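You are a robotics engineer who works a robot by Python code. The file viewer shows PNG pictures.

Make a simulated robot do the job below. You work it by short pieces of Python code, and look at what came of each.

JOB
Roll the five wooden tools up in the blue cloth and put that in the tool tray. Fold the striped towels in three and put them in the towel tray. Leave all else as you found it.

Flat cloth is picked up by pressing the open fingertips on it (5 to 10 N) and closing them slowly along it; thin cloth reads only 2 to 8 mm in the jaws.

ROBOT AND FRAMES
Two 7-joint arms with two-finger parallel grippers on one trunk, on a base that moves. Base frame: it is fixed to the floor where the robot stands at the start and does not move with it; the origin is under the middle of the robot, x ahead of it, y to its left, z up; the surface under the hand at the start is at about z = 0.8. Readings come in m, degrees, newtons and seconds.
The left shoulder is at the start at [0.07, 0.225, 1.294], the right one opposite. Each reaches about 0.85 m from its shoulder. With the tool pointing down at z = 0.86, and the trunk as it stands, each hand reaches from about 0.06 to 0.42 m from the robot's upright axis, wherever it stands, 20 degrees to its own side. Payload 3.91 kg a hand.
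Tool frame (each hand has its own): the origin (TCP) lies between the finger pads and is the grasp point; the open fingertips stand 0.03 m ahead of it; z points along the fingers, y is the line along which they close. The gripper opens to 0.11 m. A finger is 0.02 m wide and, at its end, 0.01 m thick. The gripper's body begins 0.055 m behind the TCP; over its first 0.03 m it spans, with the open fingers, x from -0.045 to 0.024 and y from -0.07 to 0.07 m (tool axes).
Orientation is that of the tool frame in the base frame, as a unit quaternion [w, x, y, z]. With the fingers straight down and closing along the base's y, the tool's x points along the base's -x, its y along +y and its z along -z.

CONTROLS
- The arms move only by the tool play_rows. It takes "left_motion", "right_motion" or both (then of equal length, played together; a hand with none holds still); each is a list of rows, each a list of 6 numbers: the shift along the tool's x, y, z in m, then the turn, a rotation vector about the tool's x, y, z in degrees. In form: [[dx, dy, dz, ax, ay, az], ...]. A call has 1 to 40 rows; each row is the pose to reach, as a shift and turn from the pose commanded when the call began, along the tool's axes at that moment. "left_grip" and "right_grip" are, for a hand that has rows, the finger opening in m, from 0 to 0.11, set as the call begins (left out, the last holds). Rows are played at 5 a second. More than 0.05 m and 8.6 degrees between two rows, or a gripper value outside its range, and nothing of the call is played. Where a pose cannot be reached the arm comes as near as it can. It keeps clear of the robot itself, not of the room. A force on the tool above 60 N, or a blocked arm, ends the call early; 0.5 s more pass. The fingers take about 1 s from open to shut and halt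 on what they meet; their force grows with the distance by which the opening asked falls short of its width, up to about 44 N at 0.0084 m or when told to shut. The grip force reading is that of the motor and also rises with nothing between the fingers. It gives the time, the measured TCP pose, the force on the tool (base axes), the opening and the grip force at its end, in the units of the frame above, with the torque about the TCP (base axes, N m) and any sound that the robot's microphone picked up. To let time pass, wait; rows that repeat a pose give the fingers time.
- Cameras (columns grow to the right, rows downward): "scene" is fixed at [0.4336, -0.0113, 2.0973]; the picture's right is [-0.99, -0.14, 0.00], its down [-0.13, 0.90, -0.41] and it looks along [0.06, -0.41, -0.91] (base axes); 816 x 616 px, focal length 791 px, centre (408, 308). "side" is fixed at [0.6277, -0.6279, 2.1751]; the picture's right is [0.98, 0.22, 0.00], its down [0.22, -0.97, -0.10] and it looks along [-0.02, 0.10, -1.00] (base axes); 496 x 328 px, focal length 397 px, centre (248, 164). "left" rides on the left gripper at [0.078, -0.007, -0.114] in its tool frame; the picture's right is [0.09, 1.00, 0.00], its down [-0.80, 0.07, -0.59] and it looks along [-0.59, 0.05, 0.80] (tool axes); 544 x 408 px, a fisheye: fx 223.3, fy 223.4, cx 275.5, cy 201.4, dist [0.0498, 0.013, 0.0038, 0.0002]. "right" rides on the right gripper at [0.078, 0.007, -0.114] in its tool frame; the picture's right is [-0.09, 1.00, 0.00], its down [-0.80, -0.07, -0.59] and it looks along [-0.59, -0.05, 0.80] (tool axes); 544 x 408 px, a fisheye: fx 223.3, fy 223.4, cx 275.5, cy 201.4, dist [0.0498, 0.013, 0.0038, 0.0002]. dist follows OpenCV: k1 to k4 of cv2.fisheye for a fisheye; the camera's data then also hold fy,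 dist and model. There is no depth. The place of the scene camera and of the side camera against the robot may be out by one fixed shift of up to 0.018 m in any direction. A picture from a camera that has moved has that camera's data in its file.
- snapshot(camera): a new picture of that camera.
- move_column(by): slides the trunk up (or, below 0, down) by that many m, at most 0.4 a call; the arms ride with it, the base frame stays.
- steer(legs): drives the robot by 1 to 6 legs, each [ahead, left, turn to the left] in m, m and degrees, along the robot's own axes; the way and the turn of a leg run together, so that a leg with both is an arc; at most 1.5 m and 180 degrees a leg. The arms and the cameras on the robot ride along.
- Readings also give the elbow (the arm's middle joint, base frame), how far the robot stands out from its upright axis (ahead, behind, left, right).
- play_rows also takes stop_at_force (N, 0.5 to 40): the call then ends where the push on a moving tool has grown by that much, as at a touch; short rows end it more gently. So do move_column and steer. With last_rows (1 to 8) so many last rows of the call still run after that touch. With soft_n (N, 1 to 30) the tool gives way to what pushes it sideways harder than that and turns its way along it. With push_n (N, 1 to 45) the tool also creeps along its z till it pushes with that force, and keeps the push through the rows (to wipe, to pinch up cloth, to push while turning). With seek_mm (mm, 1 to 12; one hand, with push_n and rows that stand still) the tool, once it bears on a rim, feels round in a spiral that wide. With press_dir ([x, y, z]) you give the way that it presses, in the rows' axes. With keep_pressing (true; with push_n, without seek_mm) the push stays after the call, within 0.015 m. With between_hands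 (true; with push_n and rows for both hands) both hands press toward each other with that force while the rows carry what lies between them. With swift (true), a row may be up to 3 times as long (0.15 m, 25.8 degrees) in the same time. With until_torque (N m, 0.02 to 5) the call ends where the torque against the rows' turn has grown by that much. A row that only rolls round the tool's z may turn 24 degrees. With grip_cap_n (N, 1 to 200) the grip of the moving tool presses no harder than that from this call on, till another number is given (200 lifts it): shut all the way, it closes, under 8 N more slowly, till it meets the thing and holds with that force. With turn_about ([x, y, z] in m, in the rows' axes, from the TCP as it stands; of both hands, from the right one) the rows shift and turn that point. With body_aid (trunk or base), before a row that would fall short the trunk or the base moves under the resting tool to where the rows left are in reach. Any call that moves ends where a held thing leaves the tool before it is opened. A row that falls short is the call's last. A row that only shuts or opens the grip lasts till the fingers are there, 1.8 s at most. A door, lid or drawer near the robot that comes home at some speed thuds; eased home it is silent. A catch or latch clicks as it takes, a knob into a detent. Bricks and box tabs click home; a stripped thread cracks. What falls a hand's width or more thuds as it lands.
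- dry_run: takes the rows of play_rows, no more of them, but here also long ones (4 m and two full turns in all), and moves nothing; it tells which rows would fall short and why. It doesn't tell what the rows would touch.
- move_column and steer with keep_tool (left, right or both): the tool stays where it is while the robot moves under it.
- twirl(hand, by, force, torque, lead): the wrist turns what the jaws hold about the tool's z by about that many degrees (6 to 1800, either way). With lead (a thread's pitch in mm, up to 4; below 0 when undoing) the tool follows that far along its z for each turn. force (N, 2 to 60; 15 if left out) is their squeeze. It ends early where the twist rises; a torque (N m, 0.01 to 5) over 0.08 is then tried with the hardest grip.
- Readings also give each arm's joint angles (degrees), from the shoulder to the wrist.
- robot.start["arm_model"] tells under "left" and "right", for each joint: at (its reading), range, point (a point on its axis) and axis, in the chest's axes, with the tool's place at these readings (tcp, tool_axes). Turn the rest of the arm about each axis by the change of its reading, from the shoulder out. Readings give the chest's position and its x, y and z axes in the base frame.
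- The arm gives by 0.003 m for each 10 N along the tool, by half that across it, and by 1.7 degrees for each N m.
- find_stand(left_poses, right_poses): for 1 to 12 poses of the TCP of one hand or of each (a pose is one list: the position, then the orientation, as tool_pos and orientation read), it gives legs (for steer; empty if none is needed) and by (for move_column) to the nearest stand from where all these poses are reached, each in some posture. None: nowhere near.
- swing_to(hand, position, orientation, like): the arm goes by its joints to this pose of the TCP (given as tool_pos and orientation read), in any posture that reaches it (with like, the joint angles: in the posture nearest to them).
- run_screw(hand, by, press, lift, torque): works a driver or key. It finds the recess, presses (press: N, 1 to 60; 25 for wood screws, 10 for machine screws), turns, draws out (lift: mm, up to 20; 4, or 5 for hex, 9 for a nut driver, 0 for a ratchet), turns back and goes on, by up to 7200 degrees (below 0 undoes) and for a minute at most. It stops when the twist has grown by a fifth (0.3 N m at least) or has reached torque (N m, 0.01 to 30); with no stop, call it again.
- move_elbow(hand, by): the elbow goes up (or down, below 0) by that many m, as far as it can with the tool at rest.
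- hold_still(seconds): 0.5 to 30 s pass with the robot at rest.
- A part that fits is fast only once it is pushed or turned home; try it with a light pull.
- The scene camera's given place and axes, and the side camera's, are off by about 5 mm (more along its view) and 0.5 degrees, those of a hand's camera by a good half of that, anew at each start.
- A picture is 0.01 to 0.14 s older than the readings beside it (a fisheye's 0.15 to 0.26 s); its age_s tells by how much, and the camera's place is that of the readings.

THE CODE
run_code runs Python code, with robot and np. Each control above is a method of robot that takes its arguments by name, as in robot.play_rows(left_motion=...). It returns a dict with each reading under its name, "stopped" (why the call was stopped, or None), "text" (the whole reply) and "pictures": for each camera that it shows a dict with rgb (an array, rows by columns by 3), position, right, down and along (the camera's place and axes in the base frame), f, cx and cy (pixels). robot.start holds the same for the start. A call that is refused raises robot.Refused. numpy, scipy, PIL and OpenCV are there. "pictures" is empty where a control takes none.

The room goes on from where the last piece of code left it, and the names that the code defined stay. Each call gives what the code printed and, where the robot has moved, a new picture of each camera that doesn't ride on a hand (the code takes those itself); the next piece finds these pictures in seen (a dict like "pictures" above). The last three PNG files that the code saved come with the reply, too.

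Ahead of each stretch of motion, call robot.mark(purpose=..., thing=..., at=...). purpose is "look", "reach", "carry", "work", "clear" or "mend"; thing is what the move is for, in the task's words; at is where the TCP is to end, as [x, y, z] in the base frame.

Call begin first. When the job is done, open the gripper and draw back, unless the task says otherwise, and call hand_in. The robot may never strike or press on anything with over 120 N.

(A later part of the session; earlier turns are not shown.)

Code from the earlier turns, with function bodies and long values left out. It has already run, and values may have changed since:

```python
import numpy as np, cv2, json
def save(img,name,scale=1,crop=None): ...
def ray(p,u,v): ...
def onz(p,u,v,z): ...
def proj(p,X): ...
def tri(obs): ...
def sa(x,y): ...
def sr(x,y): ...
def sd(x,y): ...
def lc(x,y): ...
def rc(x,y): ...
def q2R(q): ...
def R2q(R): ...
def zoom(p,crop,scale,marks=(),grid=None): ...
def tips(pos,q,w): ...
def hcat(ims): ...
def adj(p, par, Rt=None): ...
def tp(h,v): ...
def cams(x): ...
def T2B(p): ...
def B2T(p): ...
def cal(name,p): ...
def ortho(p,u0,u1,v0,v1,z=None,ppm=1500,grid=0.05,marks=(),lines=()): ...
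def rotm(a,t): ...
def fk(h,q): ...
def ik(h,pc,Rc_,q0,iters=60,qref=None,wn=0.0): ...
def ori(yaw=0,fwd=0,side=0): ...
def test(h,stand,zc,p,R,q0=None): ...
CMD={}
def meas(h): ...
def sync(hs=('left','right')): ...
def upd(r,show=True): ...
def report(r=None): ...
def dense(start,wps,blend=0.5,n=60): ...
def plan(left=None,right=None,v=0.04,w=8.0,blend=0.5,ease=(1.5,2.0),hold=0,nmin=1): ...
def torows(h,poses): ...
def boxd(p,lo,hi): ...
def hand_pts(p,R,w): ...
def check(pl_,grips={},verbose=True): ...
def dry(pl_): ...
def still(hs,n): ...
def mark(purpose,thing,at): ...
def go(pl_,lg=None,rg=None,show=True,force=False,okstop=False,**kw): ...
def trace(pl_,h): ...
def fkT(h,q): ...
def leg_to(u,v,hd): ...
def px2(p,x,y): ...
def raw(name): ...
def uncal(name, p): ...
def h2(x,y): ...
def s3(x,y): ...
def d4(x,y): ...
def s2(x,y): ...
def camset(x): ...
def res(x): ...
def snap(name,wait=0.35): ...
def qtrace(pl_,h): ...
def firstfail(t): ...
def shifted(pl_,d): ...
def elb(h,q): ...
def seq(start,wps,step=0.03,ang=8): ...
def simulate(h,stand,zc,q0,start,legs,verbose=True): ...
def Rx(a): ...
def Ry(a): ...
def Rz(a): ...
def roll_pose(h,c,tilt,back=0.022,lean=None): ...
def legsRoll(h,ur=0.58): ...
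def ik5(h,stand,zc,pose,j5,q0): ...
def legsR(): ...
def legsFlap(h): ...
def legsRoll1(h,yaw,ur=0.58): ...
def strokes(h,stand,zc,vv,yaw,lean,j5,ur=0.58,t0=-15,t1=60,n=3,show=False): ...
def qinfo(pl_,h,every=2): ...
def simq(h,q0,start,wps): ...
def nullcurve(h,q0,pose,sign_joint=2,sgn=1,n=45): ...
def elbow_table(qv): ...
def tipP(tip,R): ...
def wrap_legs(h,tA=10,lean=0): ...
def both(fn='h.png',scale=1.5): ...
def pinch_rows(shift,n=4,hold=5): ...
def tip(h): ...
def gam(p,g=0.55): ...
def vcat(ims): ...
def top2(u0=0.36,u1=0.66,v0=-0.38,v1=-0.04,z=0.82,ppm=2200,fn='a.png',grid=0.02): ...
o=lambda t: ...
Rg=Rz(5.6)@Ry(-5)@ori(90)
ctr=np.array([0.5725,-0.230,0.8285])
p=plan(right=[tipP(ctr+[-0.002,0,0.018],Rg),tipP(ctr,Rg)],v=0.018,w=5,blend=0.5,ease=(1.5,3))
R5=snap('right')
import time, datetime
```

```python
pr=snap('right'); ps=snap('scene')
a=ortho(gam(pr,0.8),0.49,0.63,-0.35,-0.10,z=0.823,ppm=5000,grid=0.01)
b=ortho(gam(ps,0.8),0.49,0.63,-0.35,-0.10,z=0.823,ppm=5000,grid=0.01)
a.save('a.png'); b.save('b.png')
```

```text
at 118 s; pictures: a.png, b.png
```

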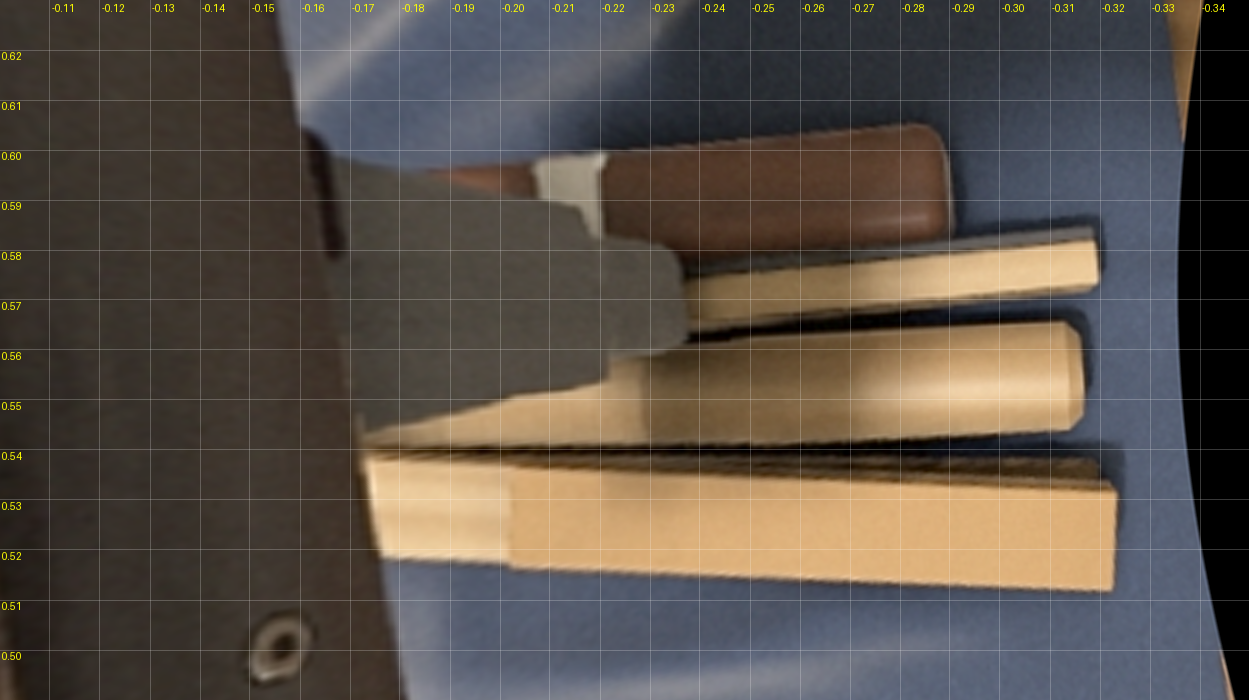

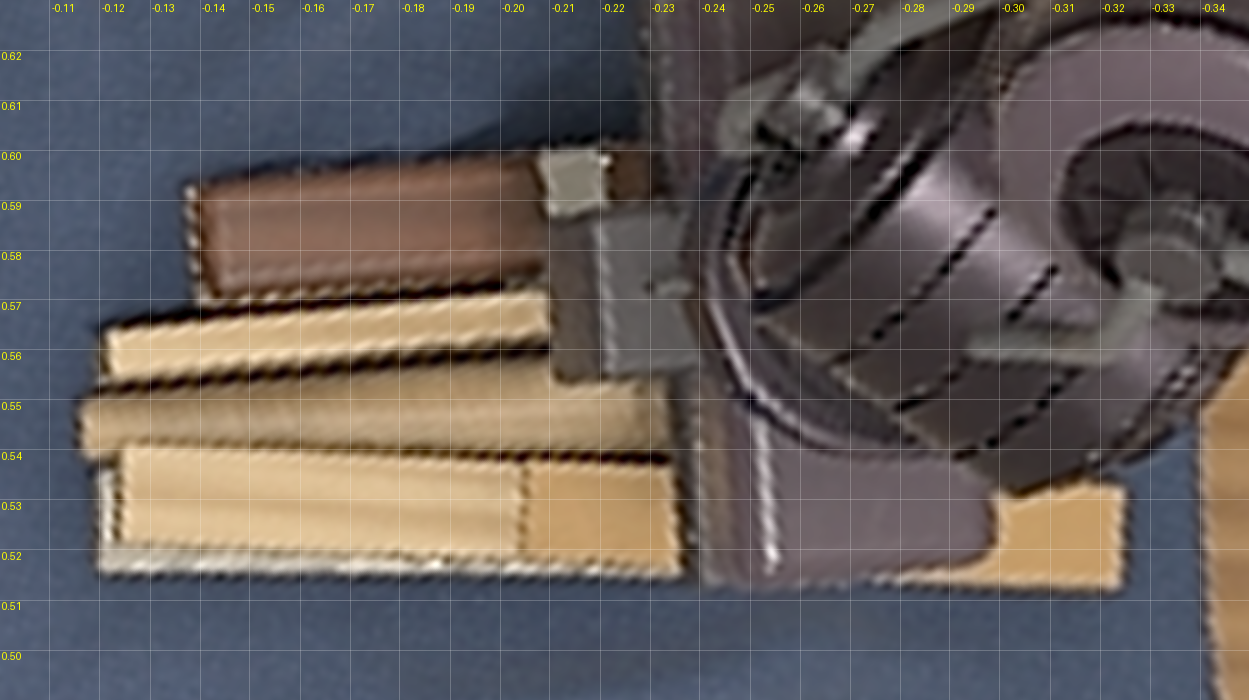

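```python
t0=time.time()
R=Rz(-1.5)@ori(90)
P=np.array([0.5212,-0.303,0.859])
pl=plan(right=[((0.548,-0.262,0.868),Rz(2)@Ry(-2)@ori(90)),(P,R)],v=0.035,hold=1)
check(pl,{'right':0.027}); qinfo(pl,'right',3)
mark('reach','stack of two wooden sticks',(0.5212,-0.303,0.835))
r=go(pl,rg=0.027)
pr=snap('right')
ortho(gam(pr,0.8),0.48,0.62,-0.36,-0.22,z=0.823,ppm=6000,grid=0.01).save('a.png')
zoom(pr,(150,20,400,270),4).save('b.png')
print(time.time()-t0)
```

```text
check right 5 rows {'shelf': 0.102, 'wall': 0.114, 'back': 0.33, 'body_z': 0.111, 'tip_z': 0.029, 'err': 0.0} q_end [ 58.  28. -91.  87. -71. -27.  56.]
     0 [ 61.  16. -92.  76. -69. -27.  51.] elb [ 0.435 -0.499  1.208]  
     3 [ 58.  28. -91.  87. -71. -27.  56.] elb [ 0.413 -0.556  1.207]  
     4 [ 58.  28. -91.  87. -71. -27.  56.] elb [ 0.413 -0.556  1.207]  
l p [0.6193 0.0508 0.8949] z [ 0.34 -0.01 -0.94] y [0.16 0.99 0.05] F [-0.8  1.7 -1.3] w 0.0396 gf 0.1 q [ -1  -2   9  98 -10 -77  -9] elb [0.19 0.01 1.05]
r p [ 0.5216 -0.3044  0.8585] z [ 0. -0. -1.] y [-1.    0.02 -0.  ] F [ 1.   2.1 -1.1] w 0.027 gf 0.0 q [ 59  28 -92  88 -71 -26  57] elb [ 0.41 -0.56  1.21]
t 118.9 chest [ 0.114 -0.212  1.35 ]
   right joints allow a turn about the tool's z of : [120.0, -260.0]
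   stops so far : 1
2.4214699268341064
at 119 s; pictures: scene, side, a.png, b.png
```

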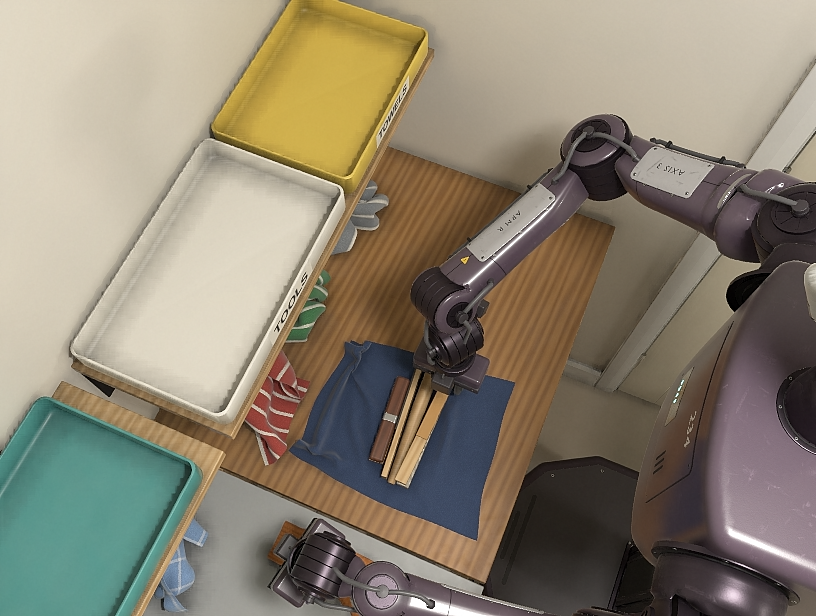

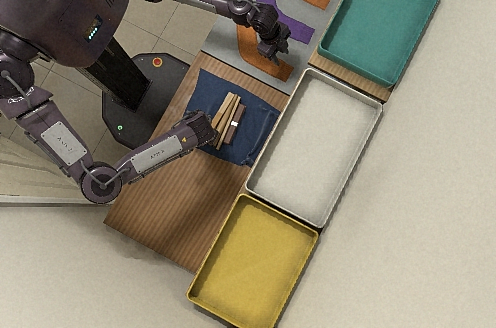

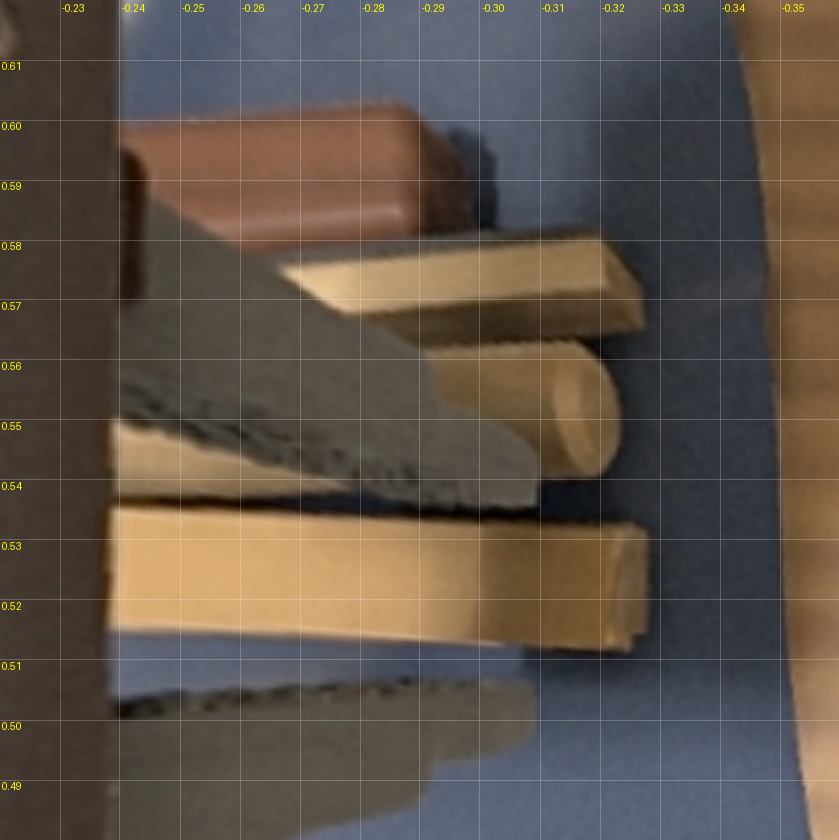

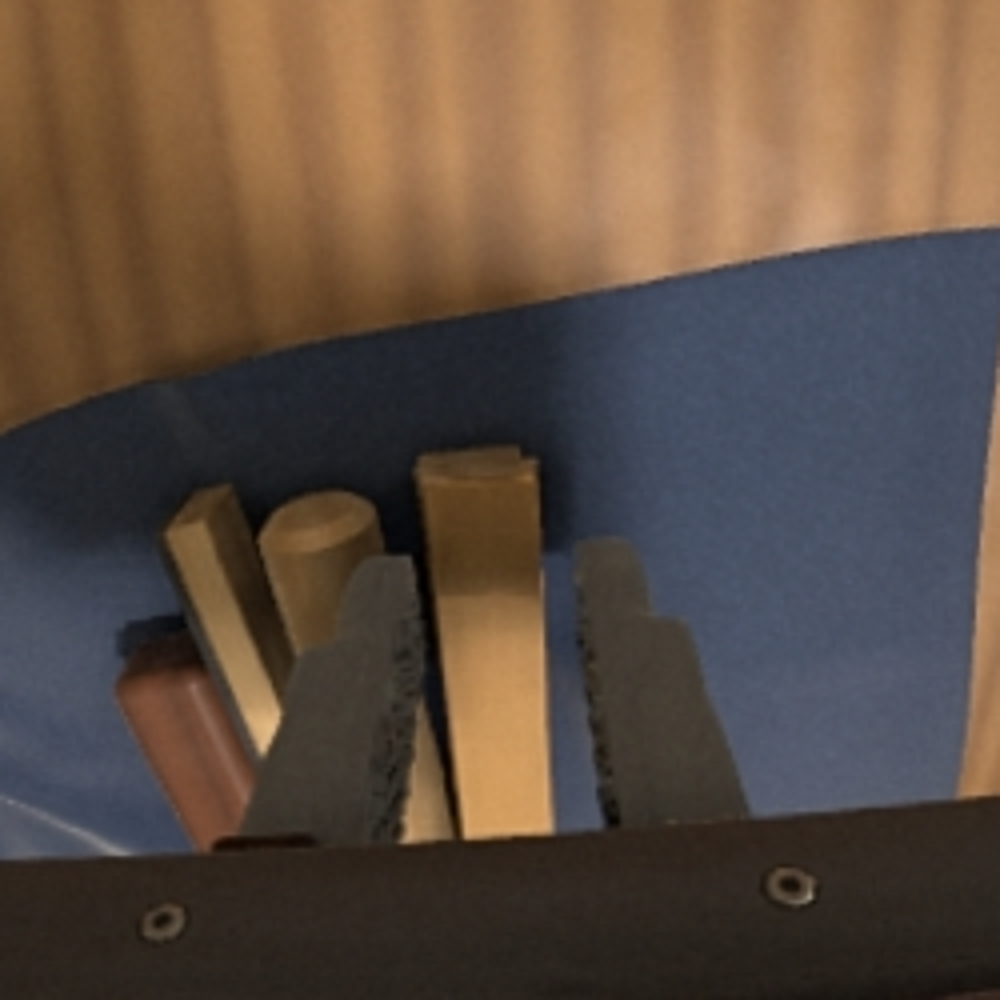

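```python
pl=plan(right=[((0.5212,-0.303,0.8358),R)],v=0.008,ease=(0.5,1.0))
r=go(pl,stop_at_force=9,okstop=True)
if not r['stopped']:
    r=go(still(['right'],1),rg=0.0,grip_cap_n=35)
pr=snap('right')
zoom(pr,(150,20,400,270),4).save('b.png')
ps=snap('scene'); ortho(gam(ps,0.8),0.49,0.63,-0.35,-0.10,z=0.823,ppm=5000,grid=0.01).save('a.png')
```

```text
l p [0.6191 0.0505 0.895 ] z [ 0.34 -0.01 -0.94] y [0.16 0.99 0.05] F [-0.7  1.8 -1.4] w 0.0396 gf 0.0 q [ -1  -2   9  98 -10 -77  -9] elb [0.19 0.01 1.05]
r p [ 0.5214 -0.3045  0.8354] z [ 0. -0. -1.] y [-1.    0.02 -0.  ] F [1.  0.2 0.4] w 0.027 gf 0.0 q [ 57  27 -94  84 -68 -27  54] elb [ 0.41 -0.55  1.2 ]
t 120.2 chest [ 0.113 -0.212  1.35 ]
   right joints allow a turn about the tool's z of : [140.0, -250.0]
   stops so far : 1
l p [0.6191 0.0503 0.8952] z [ 0.34 -0.01 -0.94] y [0.16 0.99 0.05] F [-0.9  1.7 -1.3] w 0.0396 gf 0.2 q [ -1  -2   9  98 -10 -77  -9] elb [0.19 0.01 1.05]
r p [ 0.5213 -0.3047  0.8355] z [ 0.  0. -1.] y [-1.    0.02  0.  ] F [ 1.  -1.5  2.6] w 0.0193 gf 34.0 q [ 57  27 -94  84 -68 -27  54] elb [ 0.41 -0.55  1.2 ]
t 121.2 chest [ 0.113 -0.213  1.35 ]
   left_mean force : [-0.28, 1.89, -1.34]
   right_mean force : [0.91, -0.59, 1.11]
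   right joints allow a turn about the tool's z of : [140.0, -250.0]
   stops so far : 1
at 121 s; pictures: scene, side, b.png, a.png
```

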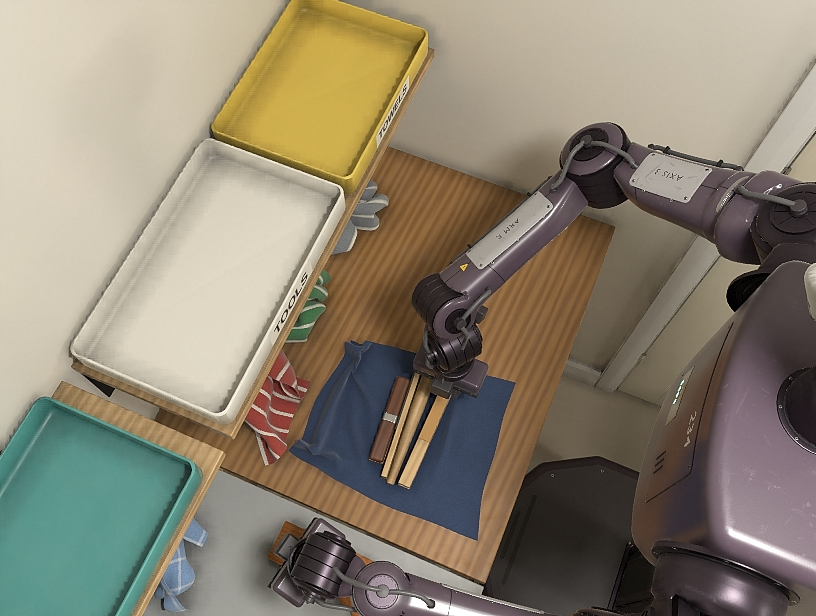

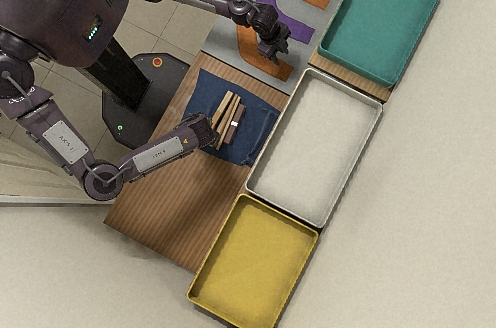

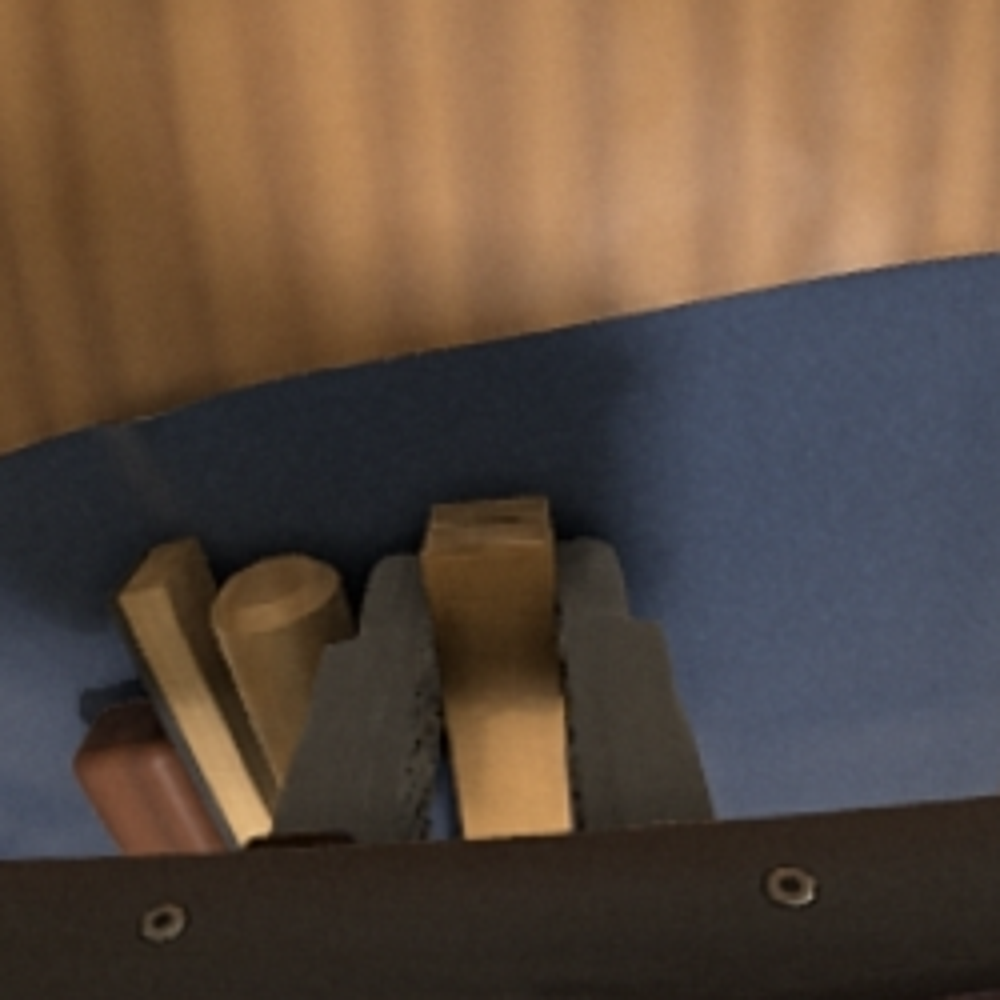

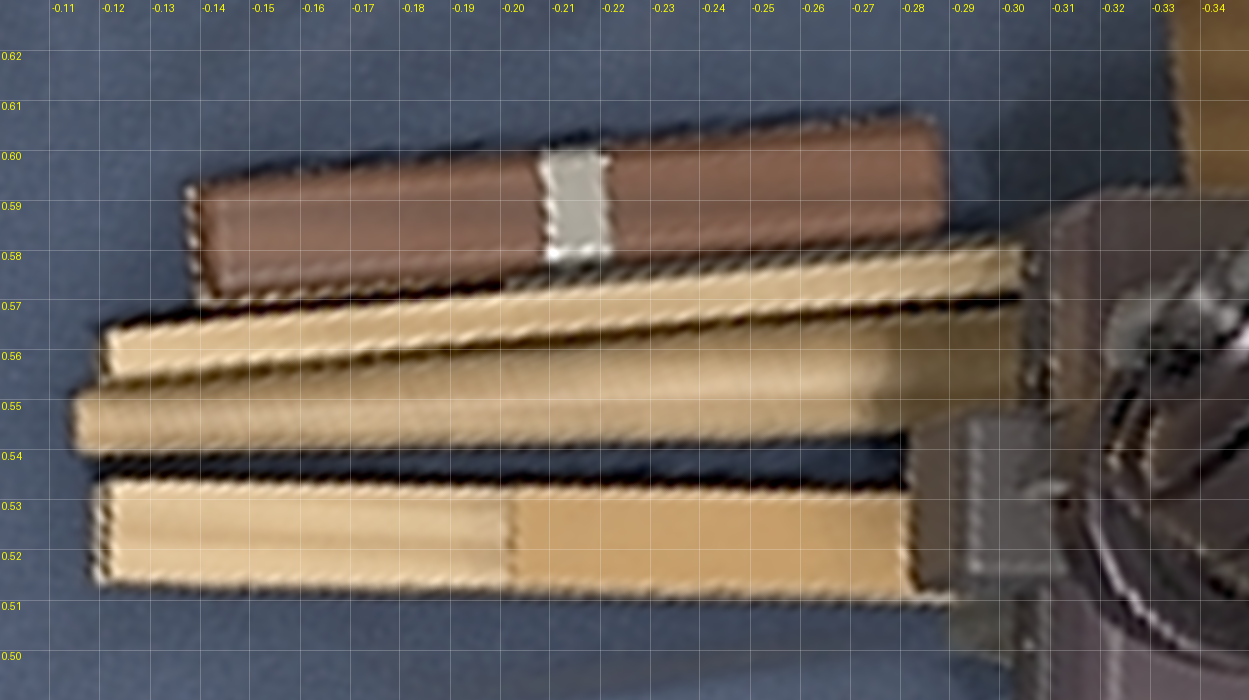

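```python
R2=Rz(4.6)@ori(90)
mark('carry','stack of two wooden sticks',(0.5936,-0.301,0.859))
pl=plan(right=[((0.5212,-0.303,0.874),R),((0.5936,-0.300,0.874),R2),((0.5936,-0.300,0.866),R2)],v=0.022,blend=[0.25,0.4],hold=1)
check(pl)
r=go(pl)
pr=snap('right')
zoom(pr,(150,20,400,270),4).save('b.png')
ps=snap('scene'); pd=snap('side')
ortho(gam(ps,0.8),0.51,0.65,-0.35,-0.10,z=0.853,ppm=5000,grid=0.01).save('a.png')
pl_=snap('left'); zoom(pl_,(0,20,200,260),4).save('c.png')
```

```text
check right 8 rows {'shelf': 0.063, 'wall': 0.112, 'back': 0.293, 'body_z': 0.101, 'tip_z': 0.016, 'err': 0.0} q_end [ 64.  20. -92.  70. -71. -19.  42.]
l p [0.6189 0.0506 0.8952] z [ 0.34 -0.01 -0.94] y [0.16 0.99 0.05] F [ 0.6  1.8 -1.3] w 0.0396 gf 0.1 q [ -1  -2   9  98 -10 -77  -9] elb [0.19 0.01 1.05]
r p [ 0.5935 -0.3015  0.8655] z [ 0. -0. -1.] y [-1.   -0.08 -0.  ] F [1.8 0.9 0.5] w 0.0193 gf 33.9 q [ 63  21 -91  72 -71 -20  43] elb [ 0.44 -0.53  1.22]
t 123.2 chest [ 0.114 -0.212  1.35 ]
   right joints allow a turn about the tool's z of : [140.0, -240.0]
   stops so far : 1
at 123 s; pictures: scene, side, b.png, a.png, c.png
```

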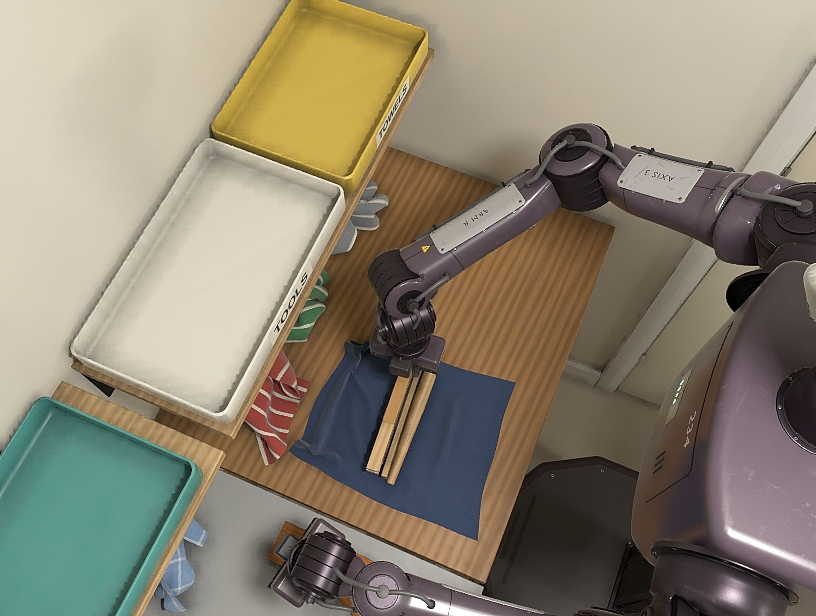

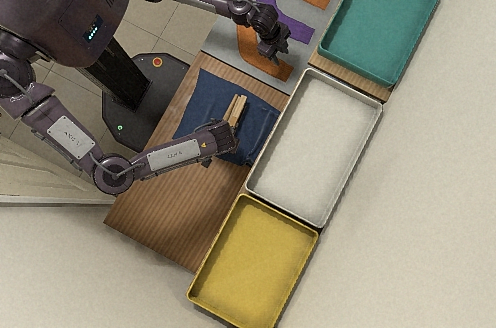

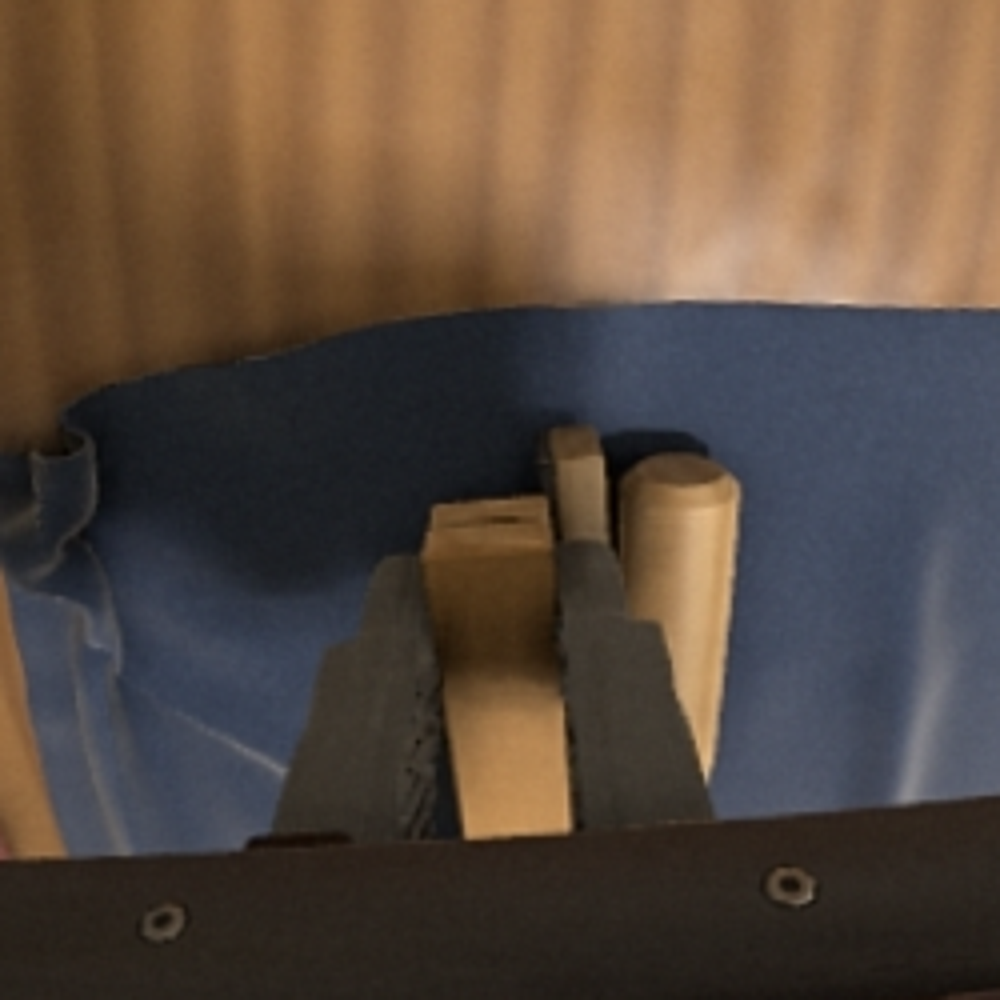

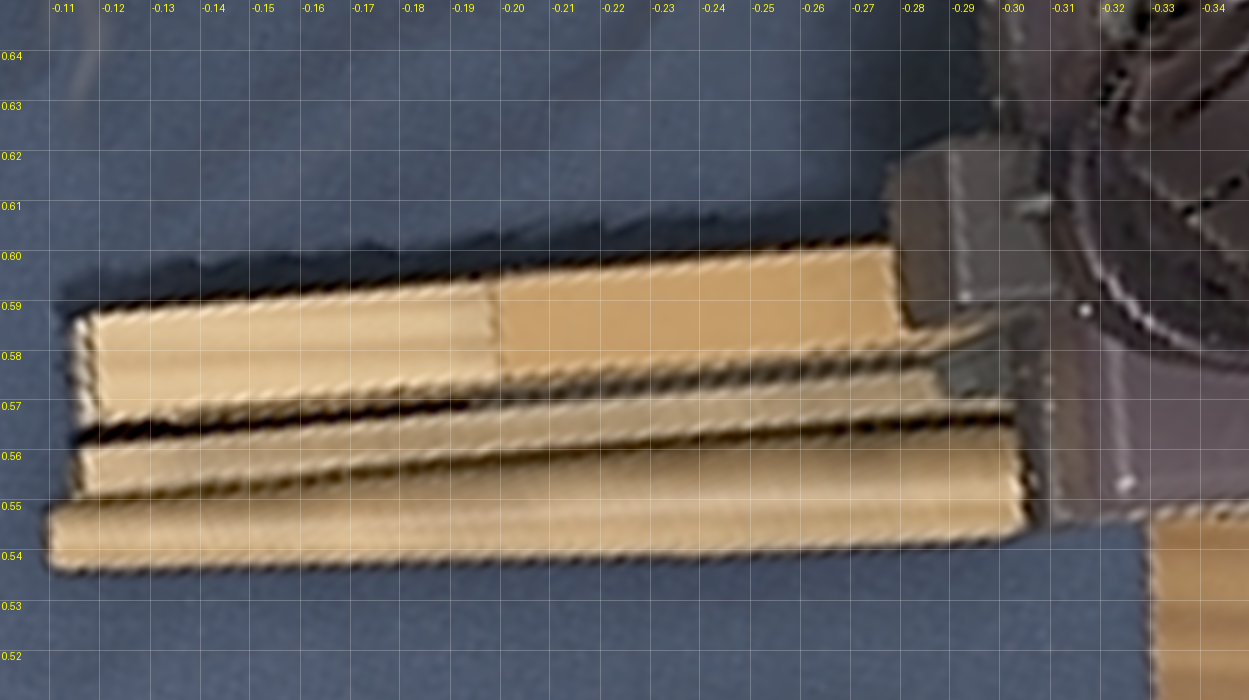

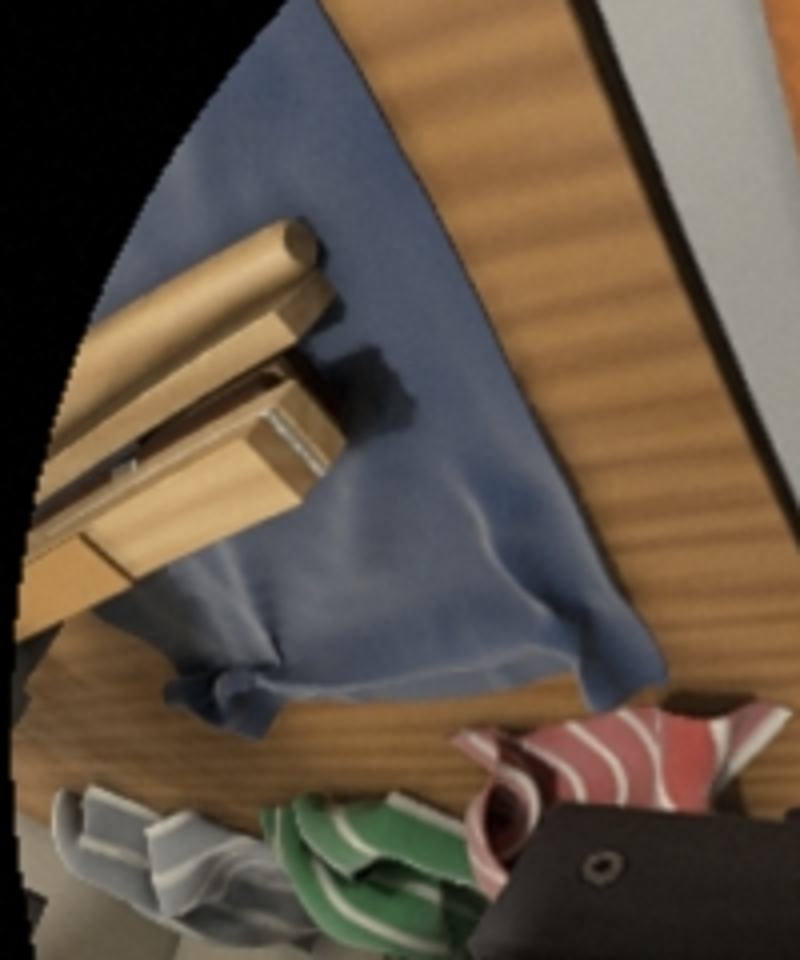

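```python
pl=plan(right=[((0.5934,-0.300,0.8583),R2)],v=0.005,ease=(0.5,1.0))
r=go(pl,stop_at_force=6,okstop=True)
mark('clear','stack of two wooden sticks',(0.5934,-0.300,0.8583))
r=go(still(['right'],1),rg=0.034)
pr=snap('right')
zoom(pr,(150,20,400,270),4).save('b.png')
ps=snap('scene'); pd=snap('side')
ortho(gam(ps,0.8),0.51,0.65,-0.35,-0.10,z=0.846,ppm=5000,grid=0.01).save('a.png')
pl_=snap('left'); zoom(pl_,(0,20,200,260),4).save('c.png')
```

```text
l p [0.6192 0.0506 0.8952] z [ 0.34 -0.01 -0.94] y [0.16 0.99 0.05] F [ 0.4  1.9 -1.3] w 0.0396 gf 0.1 q [ -1  -2   9  98 -10 -77  -9] elb [0.19 0.01 1.05]
r p [ 0.5938 -0.3011  0.858 ] z [ 0. -0. -1.] y [-1.   -0.08 -0.  ] F [0.  1.9 0.2] w 0.0193 gf 33.8 q [ 63  20 -92  70 -70 -20  42] elb [ 0.43 -0.52  1.22]
t 124.1 chest [ 0.114 -0.212  1.35 ]
   right joints allow a turn about the tool's z of : [150.0, -240.0]
   stops so far : 1
l p [0.6191 0.0506 0.8951] z [ 0.34 -0.01 -0.94] y [0.16 0.99 0.05] F [ 0.6  1.9 -1.5] w 0.0396 gf 0.0 q [ -1  -2   9  98 -10 -77  -9] elb [0.19 0.01 1.05]
r p [ 0.5941 -0.3013  0.8583] z [ 0. -0. -1.] y [-1.   -0.08 -0.  ] F [-0.1  2.   0.6] w 0.0343 gf 0.0 q [ 63  20 -92  70 -70 -20  42] elb [ 0.43 -0.52  1.22]
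t 125.1 chest [ 0.114 -0.212  1.35 ]
   left_mean force : [0.99, 1.59, -1.46]
   right_mean force : [0.51, 1.94, 0.25]
   right joints allow a turn about the tool's z of : [150.0, -240.0]
   stops so far : 1
at 125 s; pictures: scene, side, b.png, a.png, c.png
```

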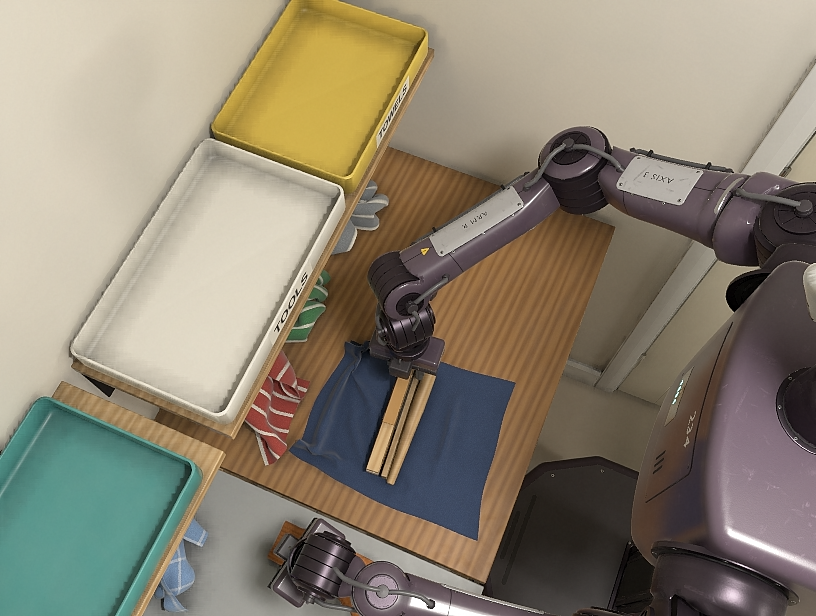

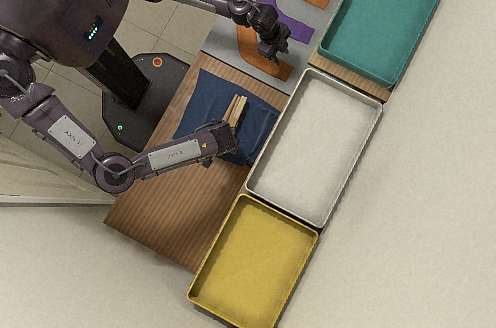

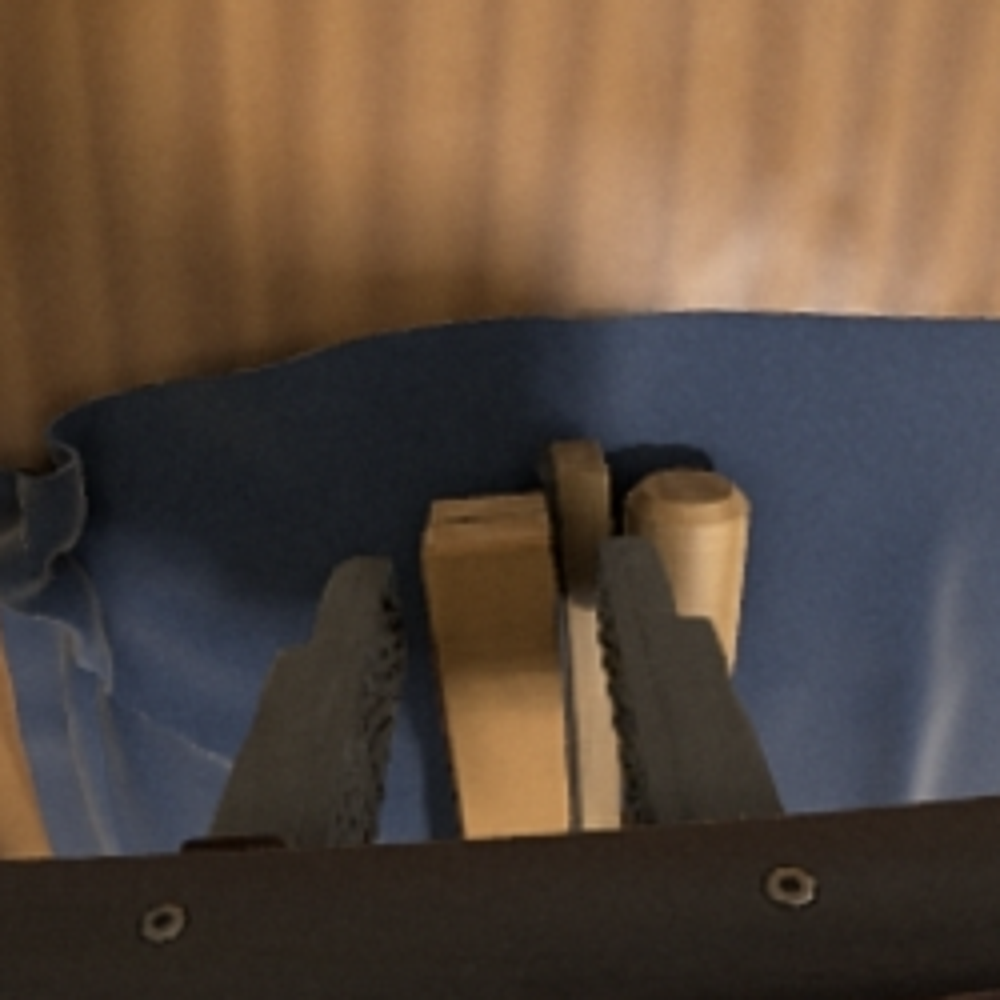

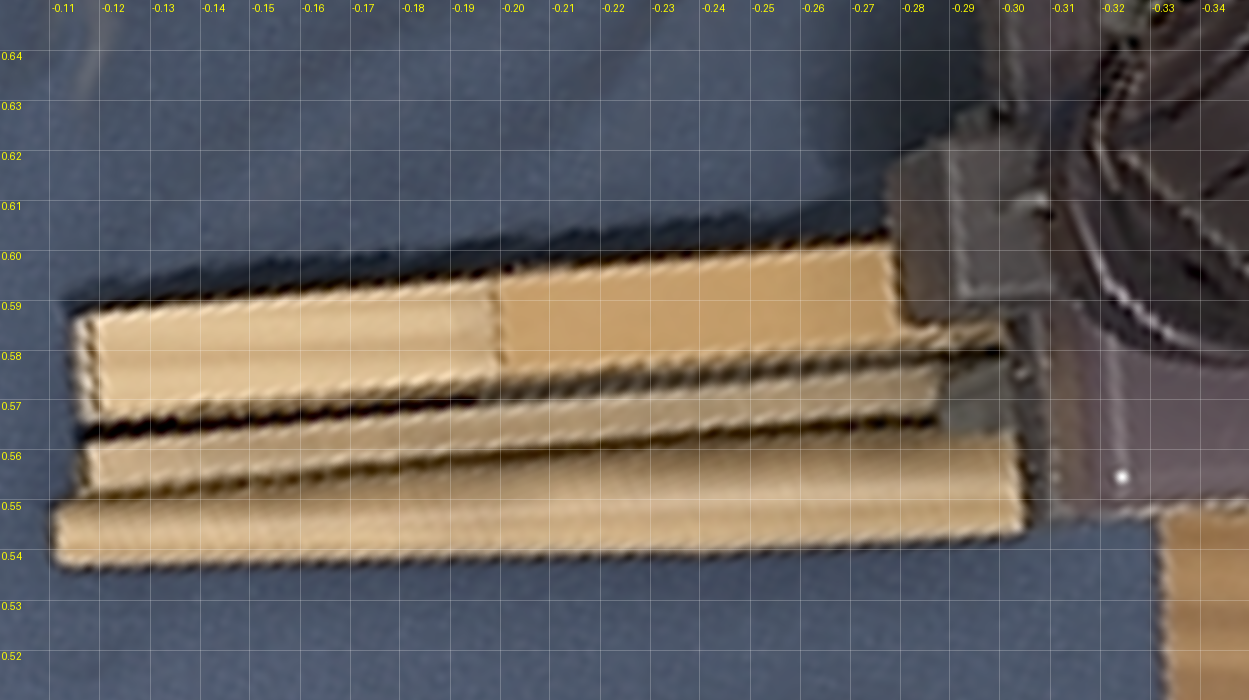

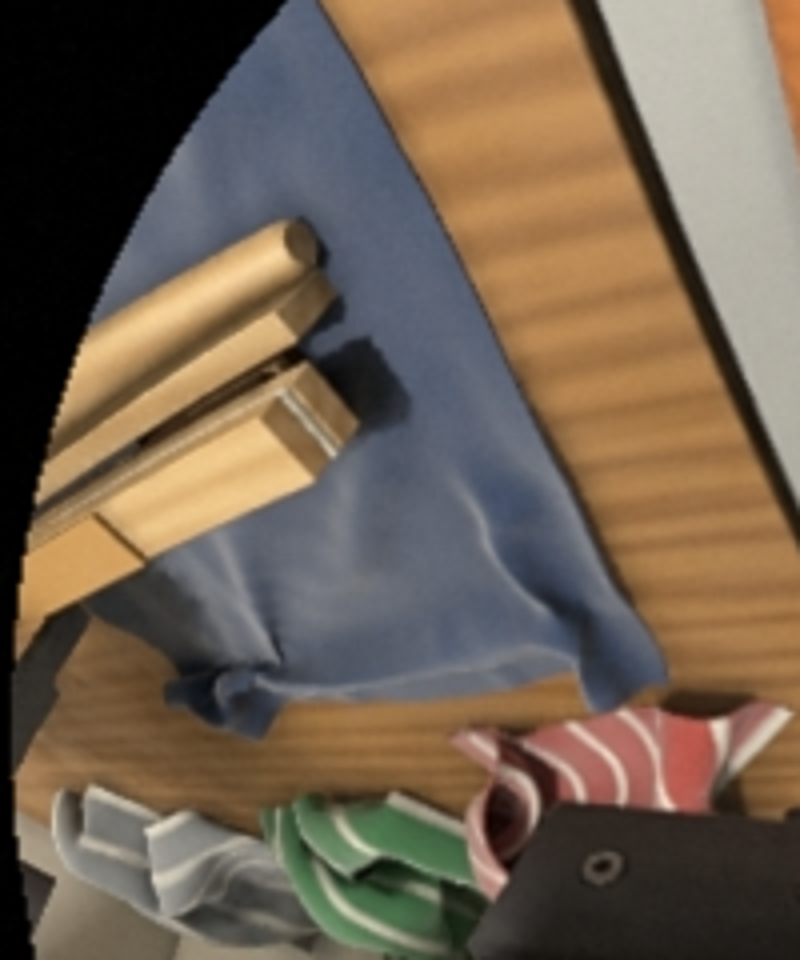

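```python
pr=snap('right'); pl_=snap('left'); ps=snap('scene'); pd=snap('side')
a=ortho(gam(ps,0.55),0.60,0.78,-0.37,-0.06,z=0.805,ppm=4500,grid=0.02)
b=ortho(gam(pd,0.55),0.60,0.78,-0.37,-0.06,z=0.805,ppm=4500,grid=0.02)
vcat([a,b]).save('a.png')
a=ortho(gam(pr,0.55),0.60,0.78,-0.37,-0.06,z=0.805,ppm=4500,grid=0.02)
b=ortho(gam(pl_,0.55),0.60,0.78,-0.37,-0.06,z=0.805,ppm=4500,grid=0.02)
vcat([a,b]).save('b.png')
hcat([zoom(gam(pr,0.55),(90,90,250,330),5),zoom(gam(pl_,0.55),(20,120,190,220),5)]).save('c.png')
```

```text
at 125 s; pictures: a.png, b.png, c.png
```

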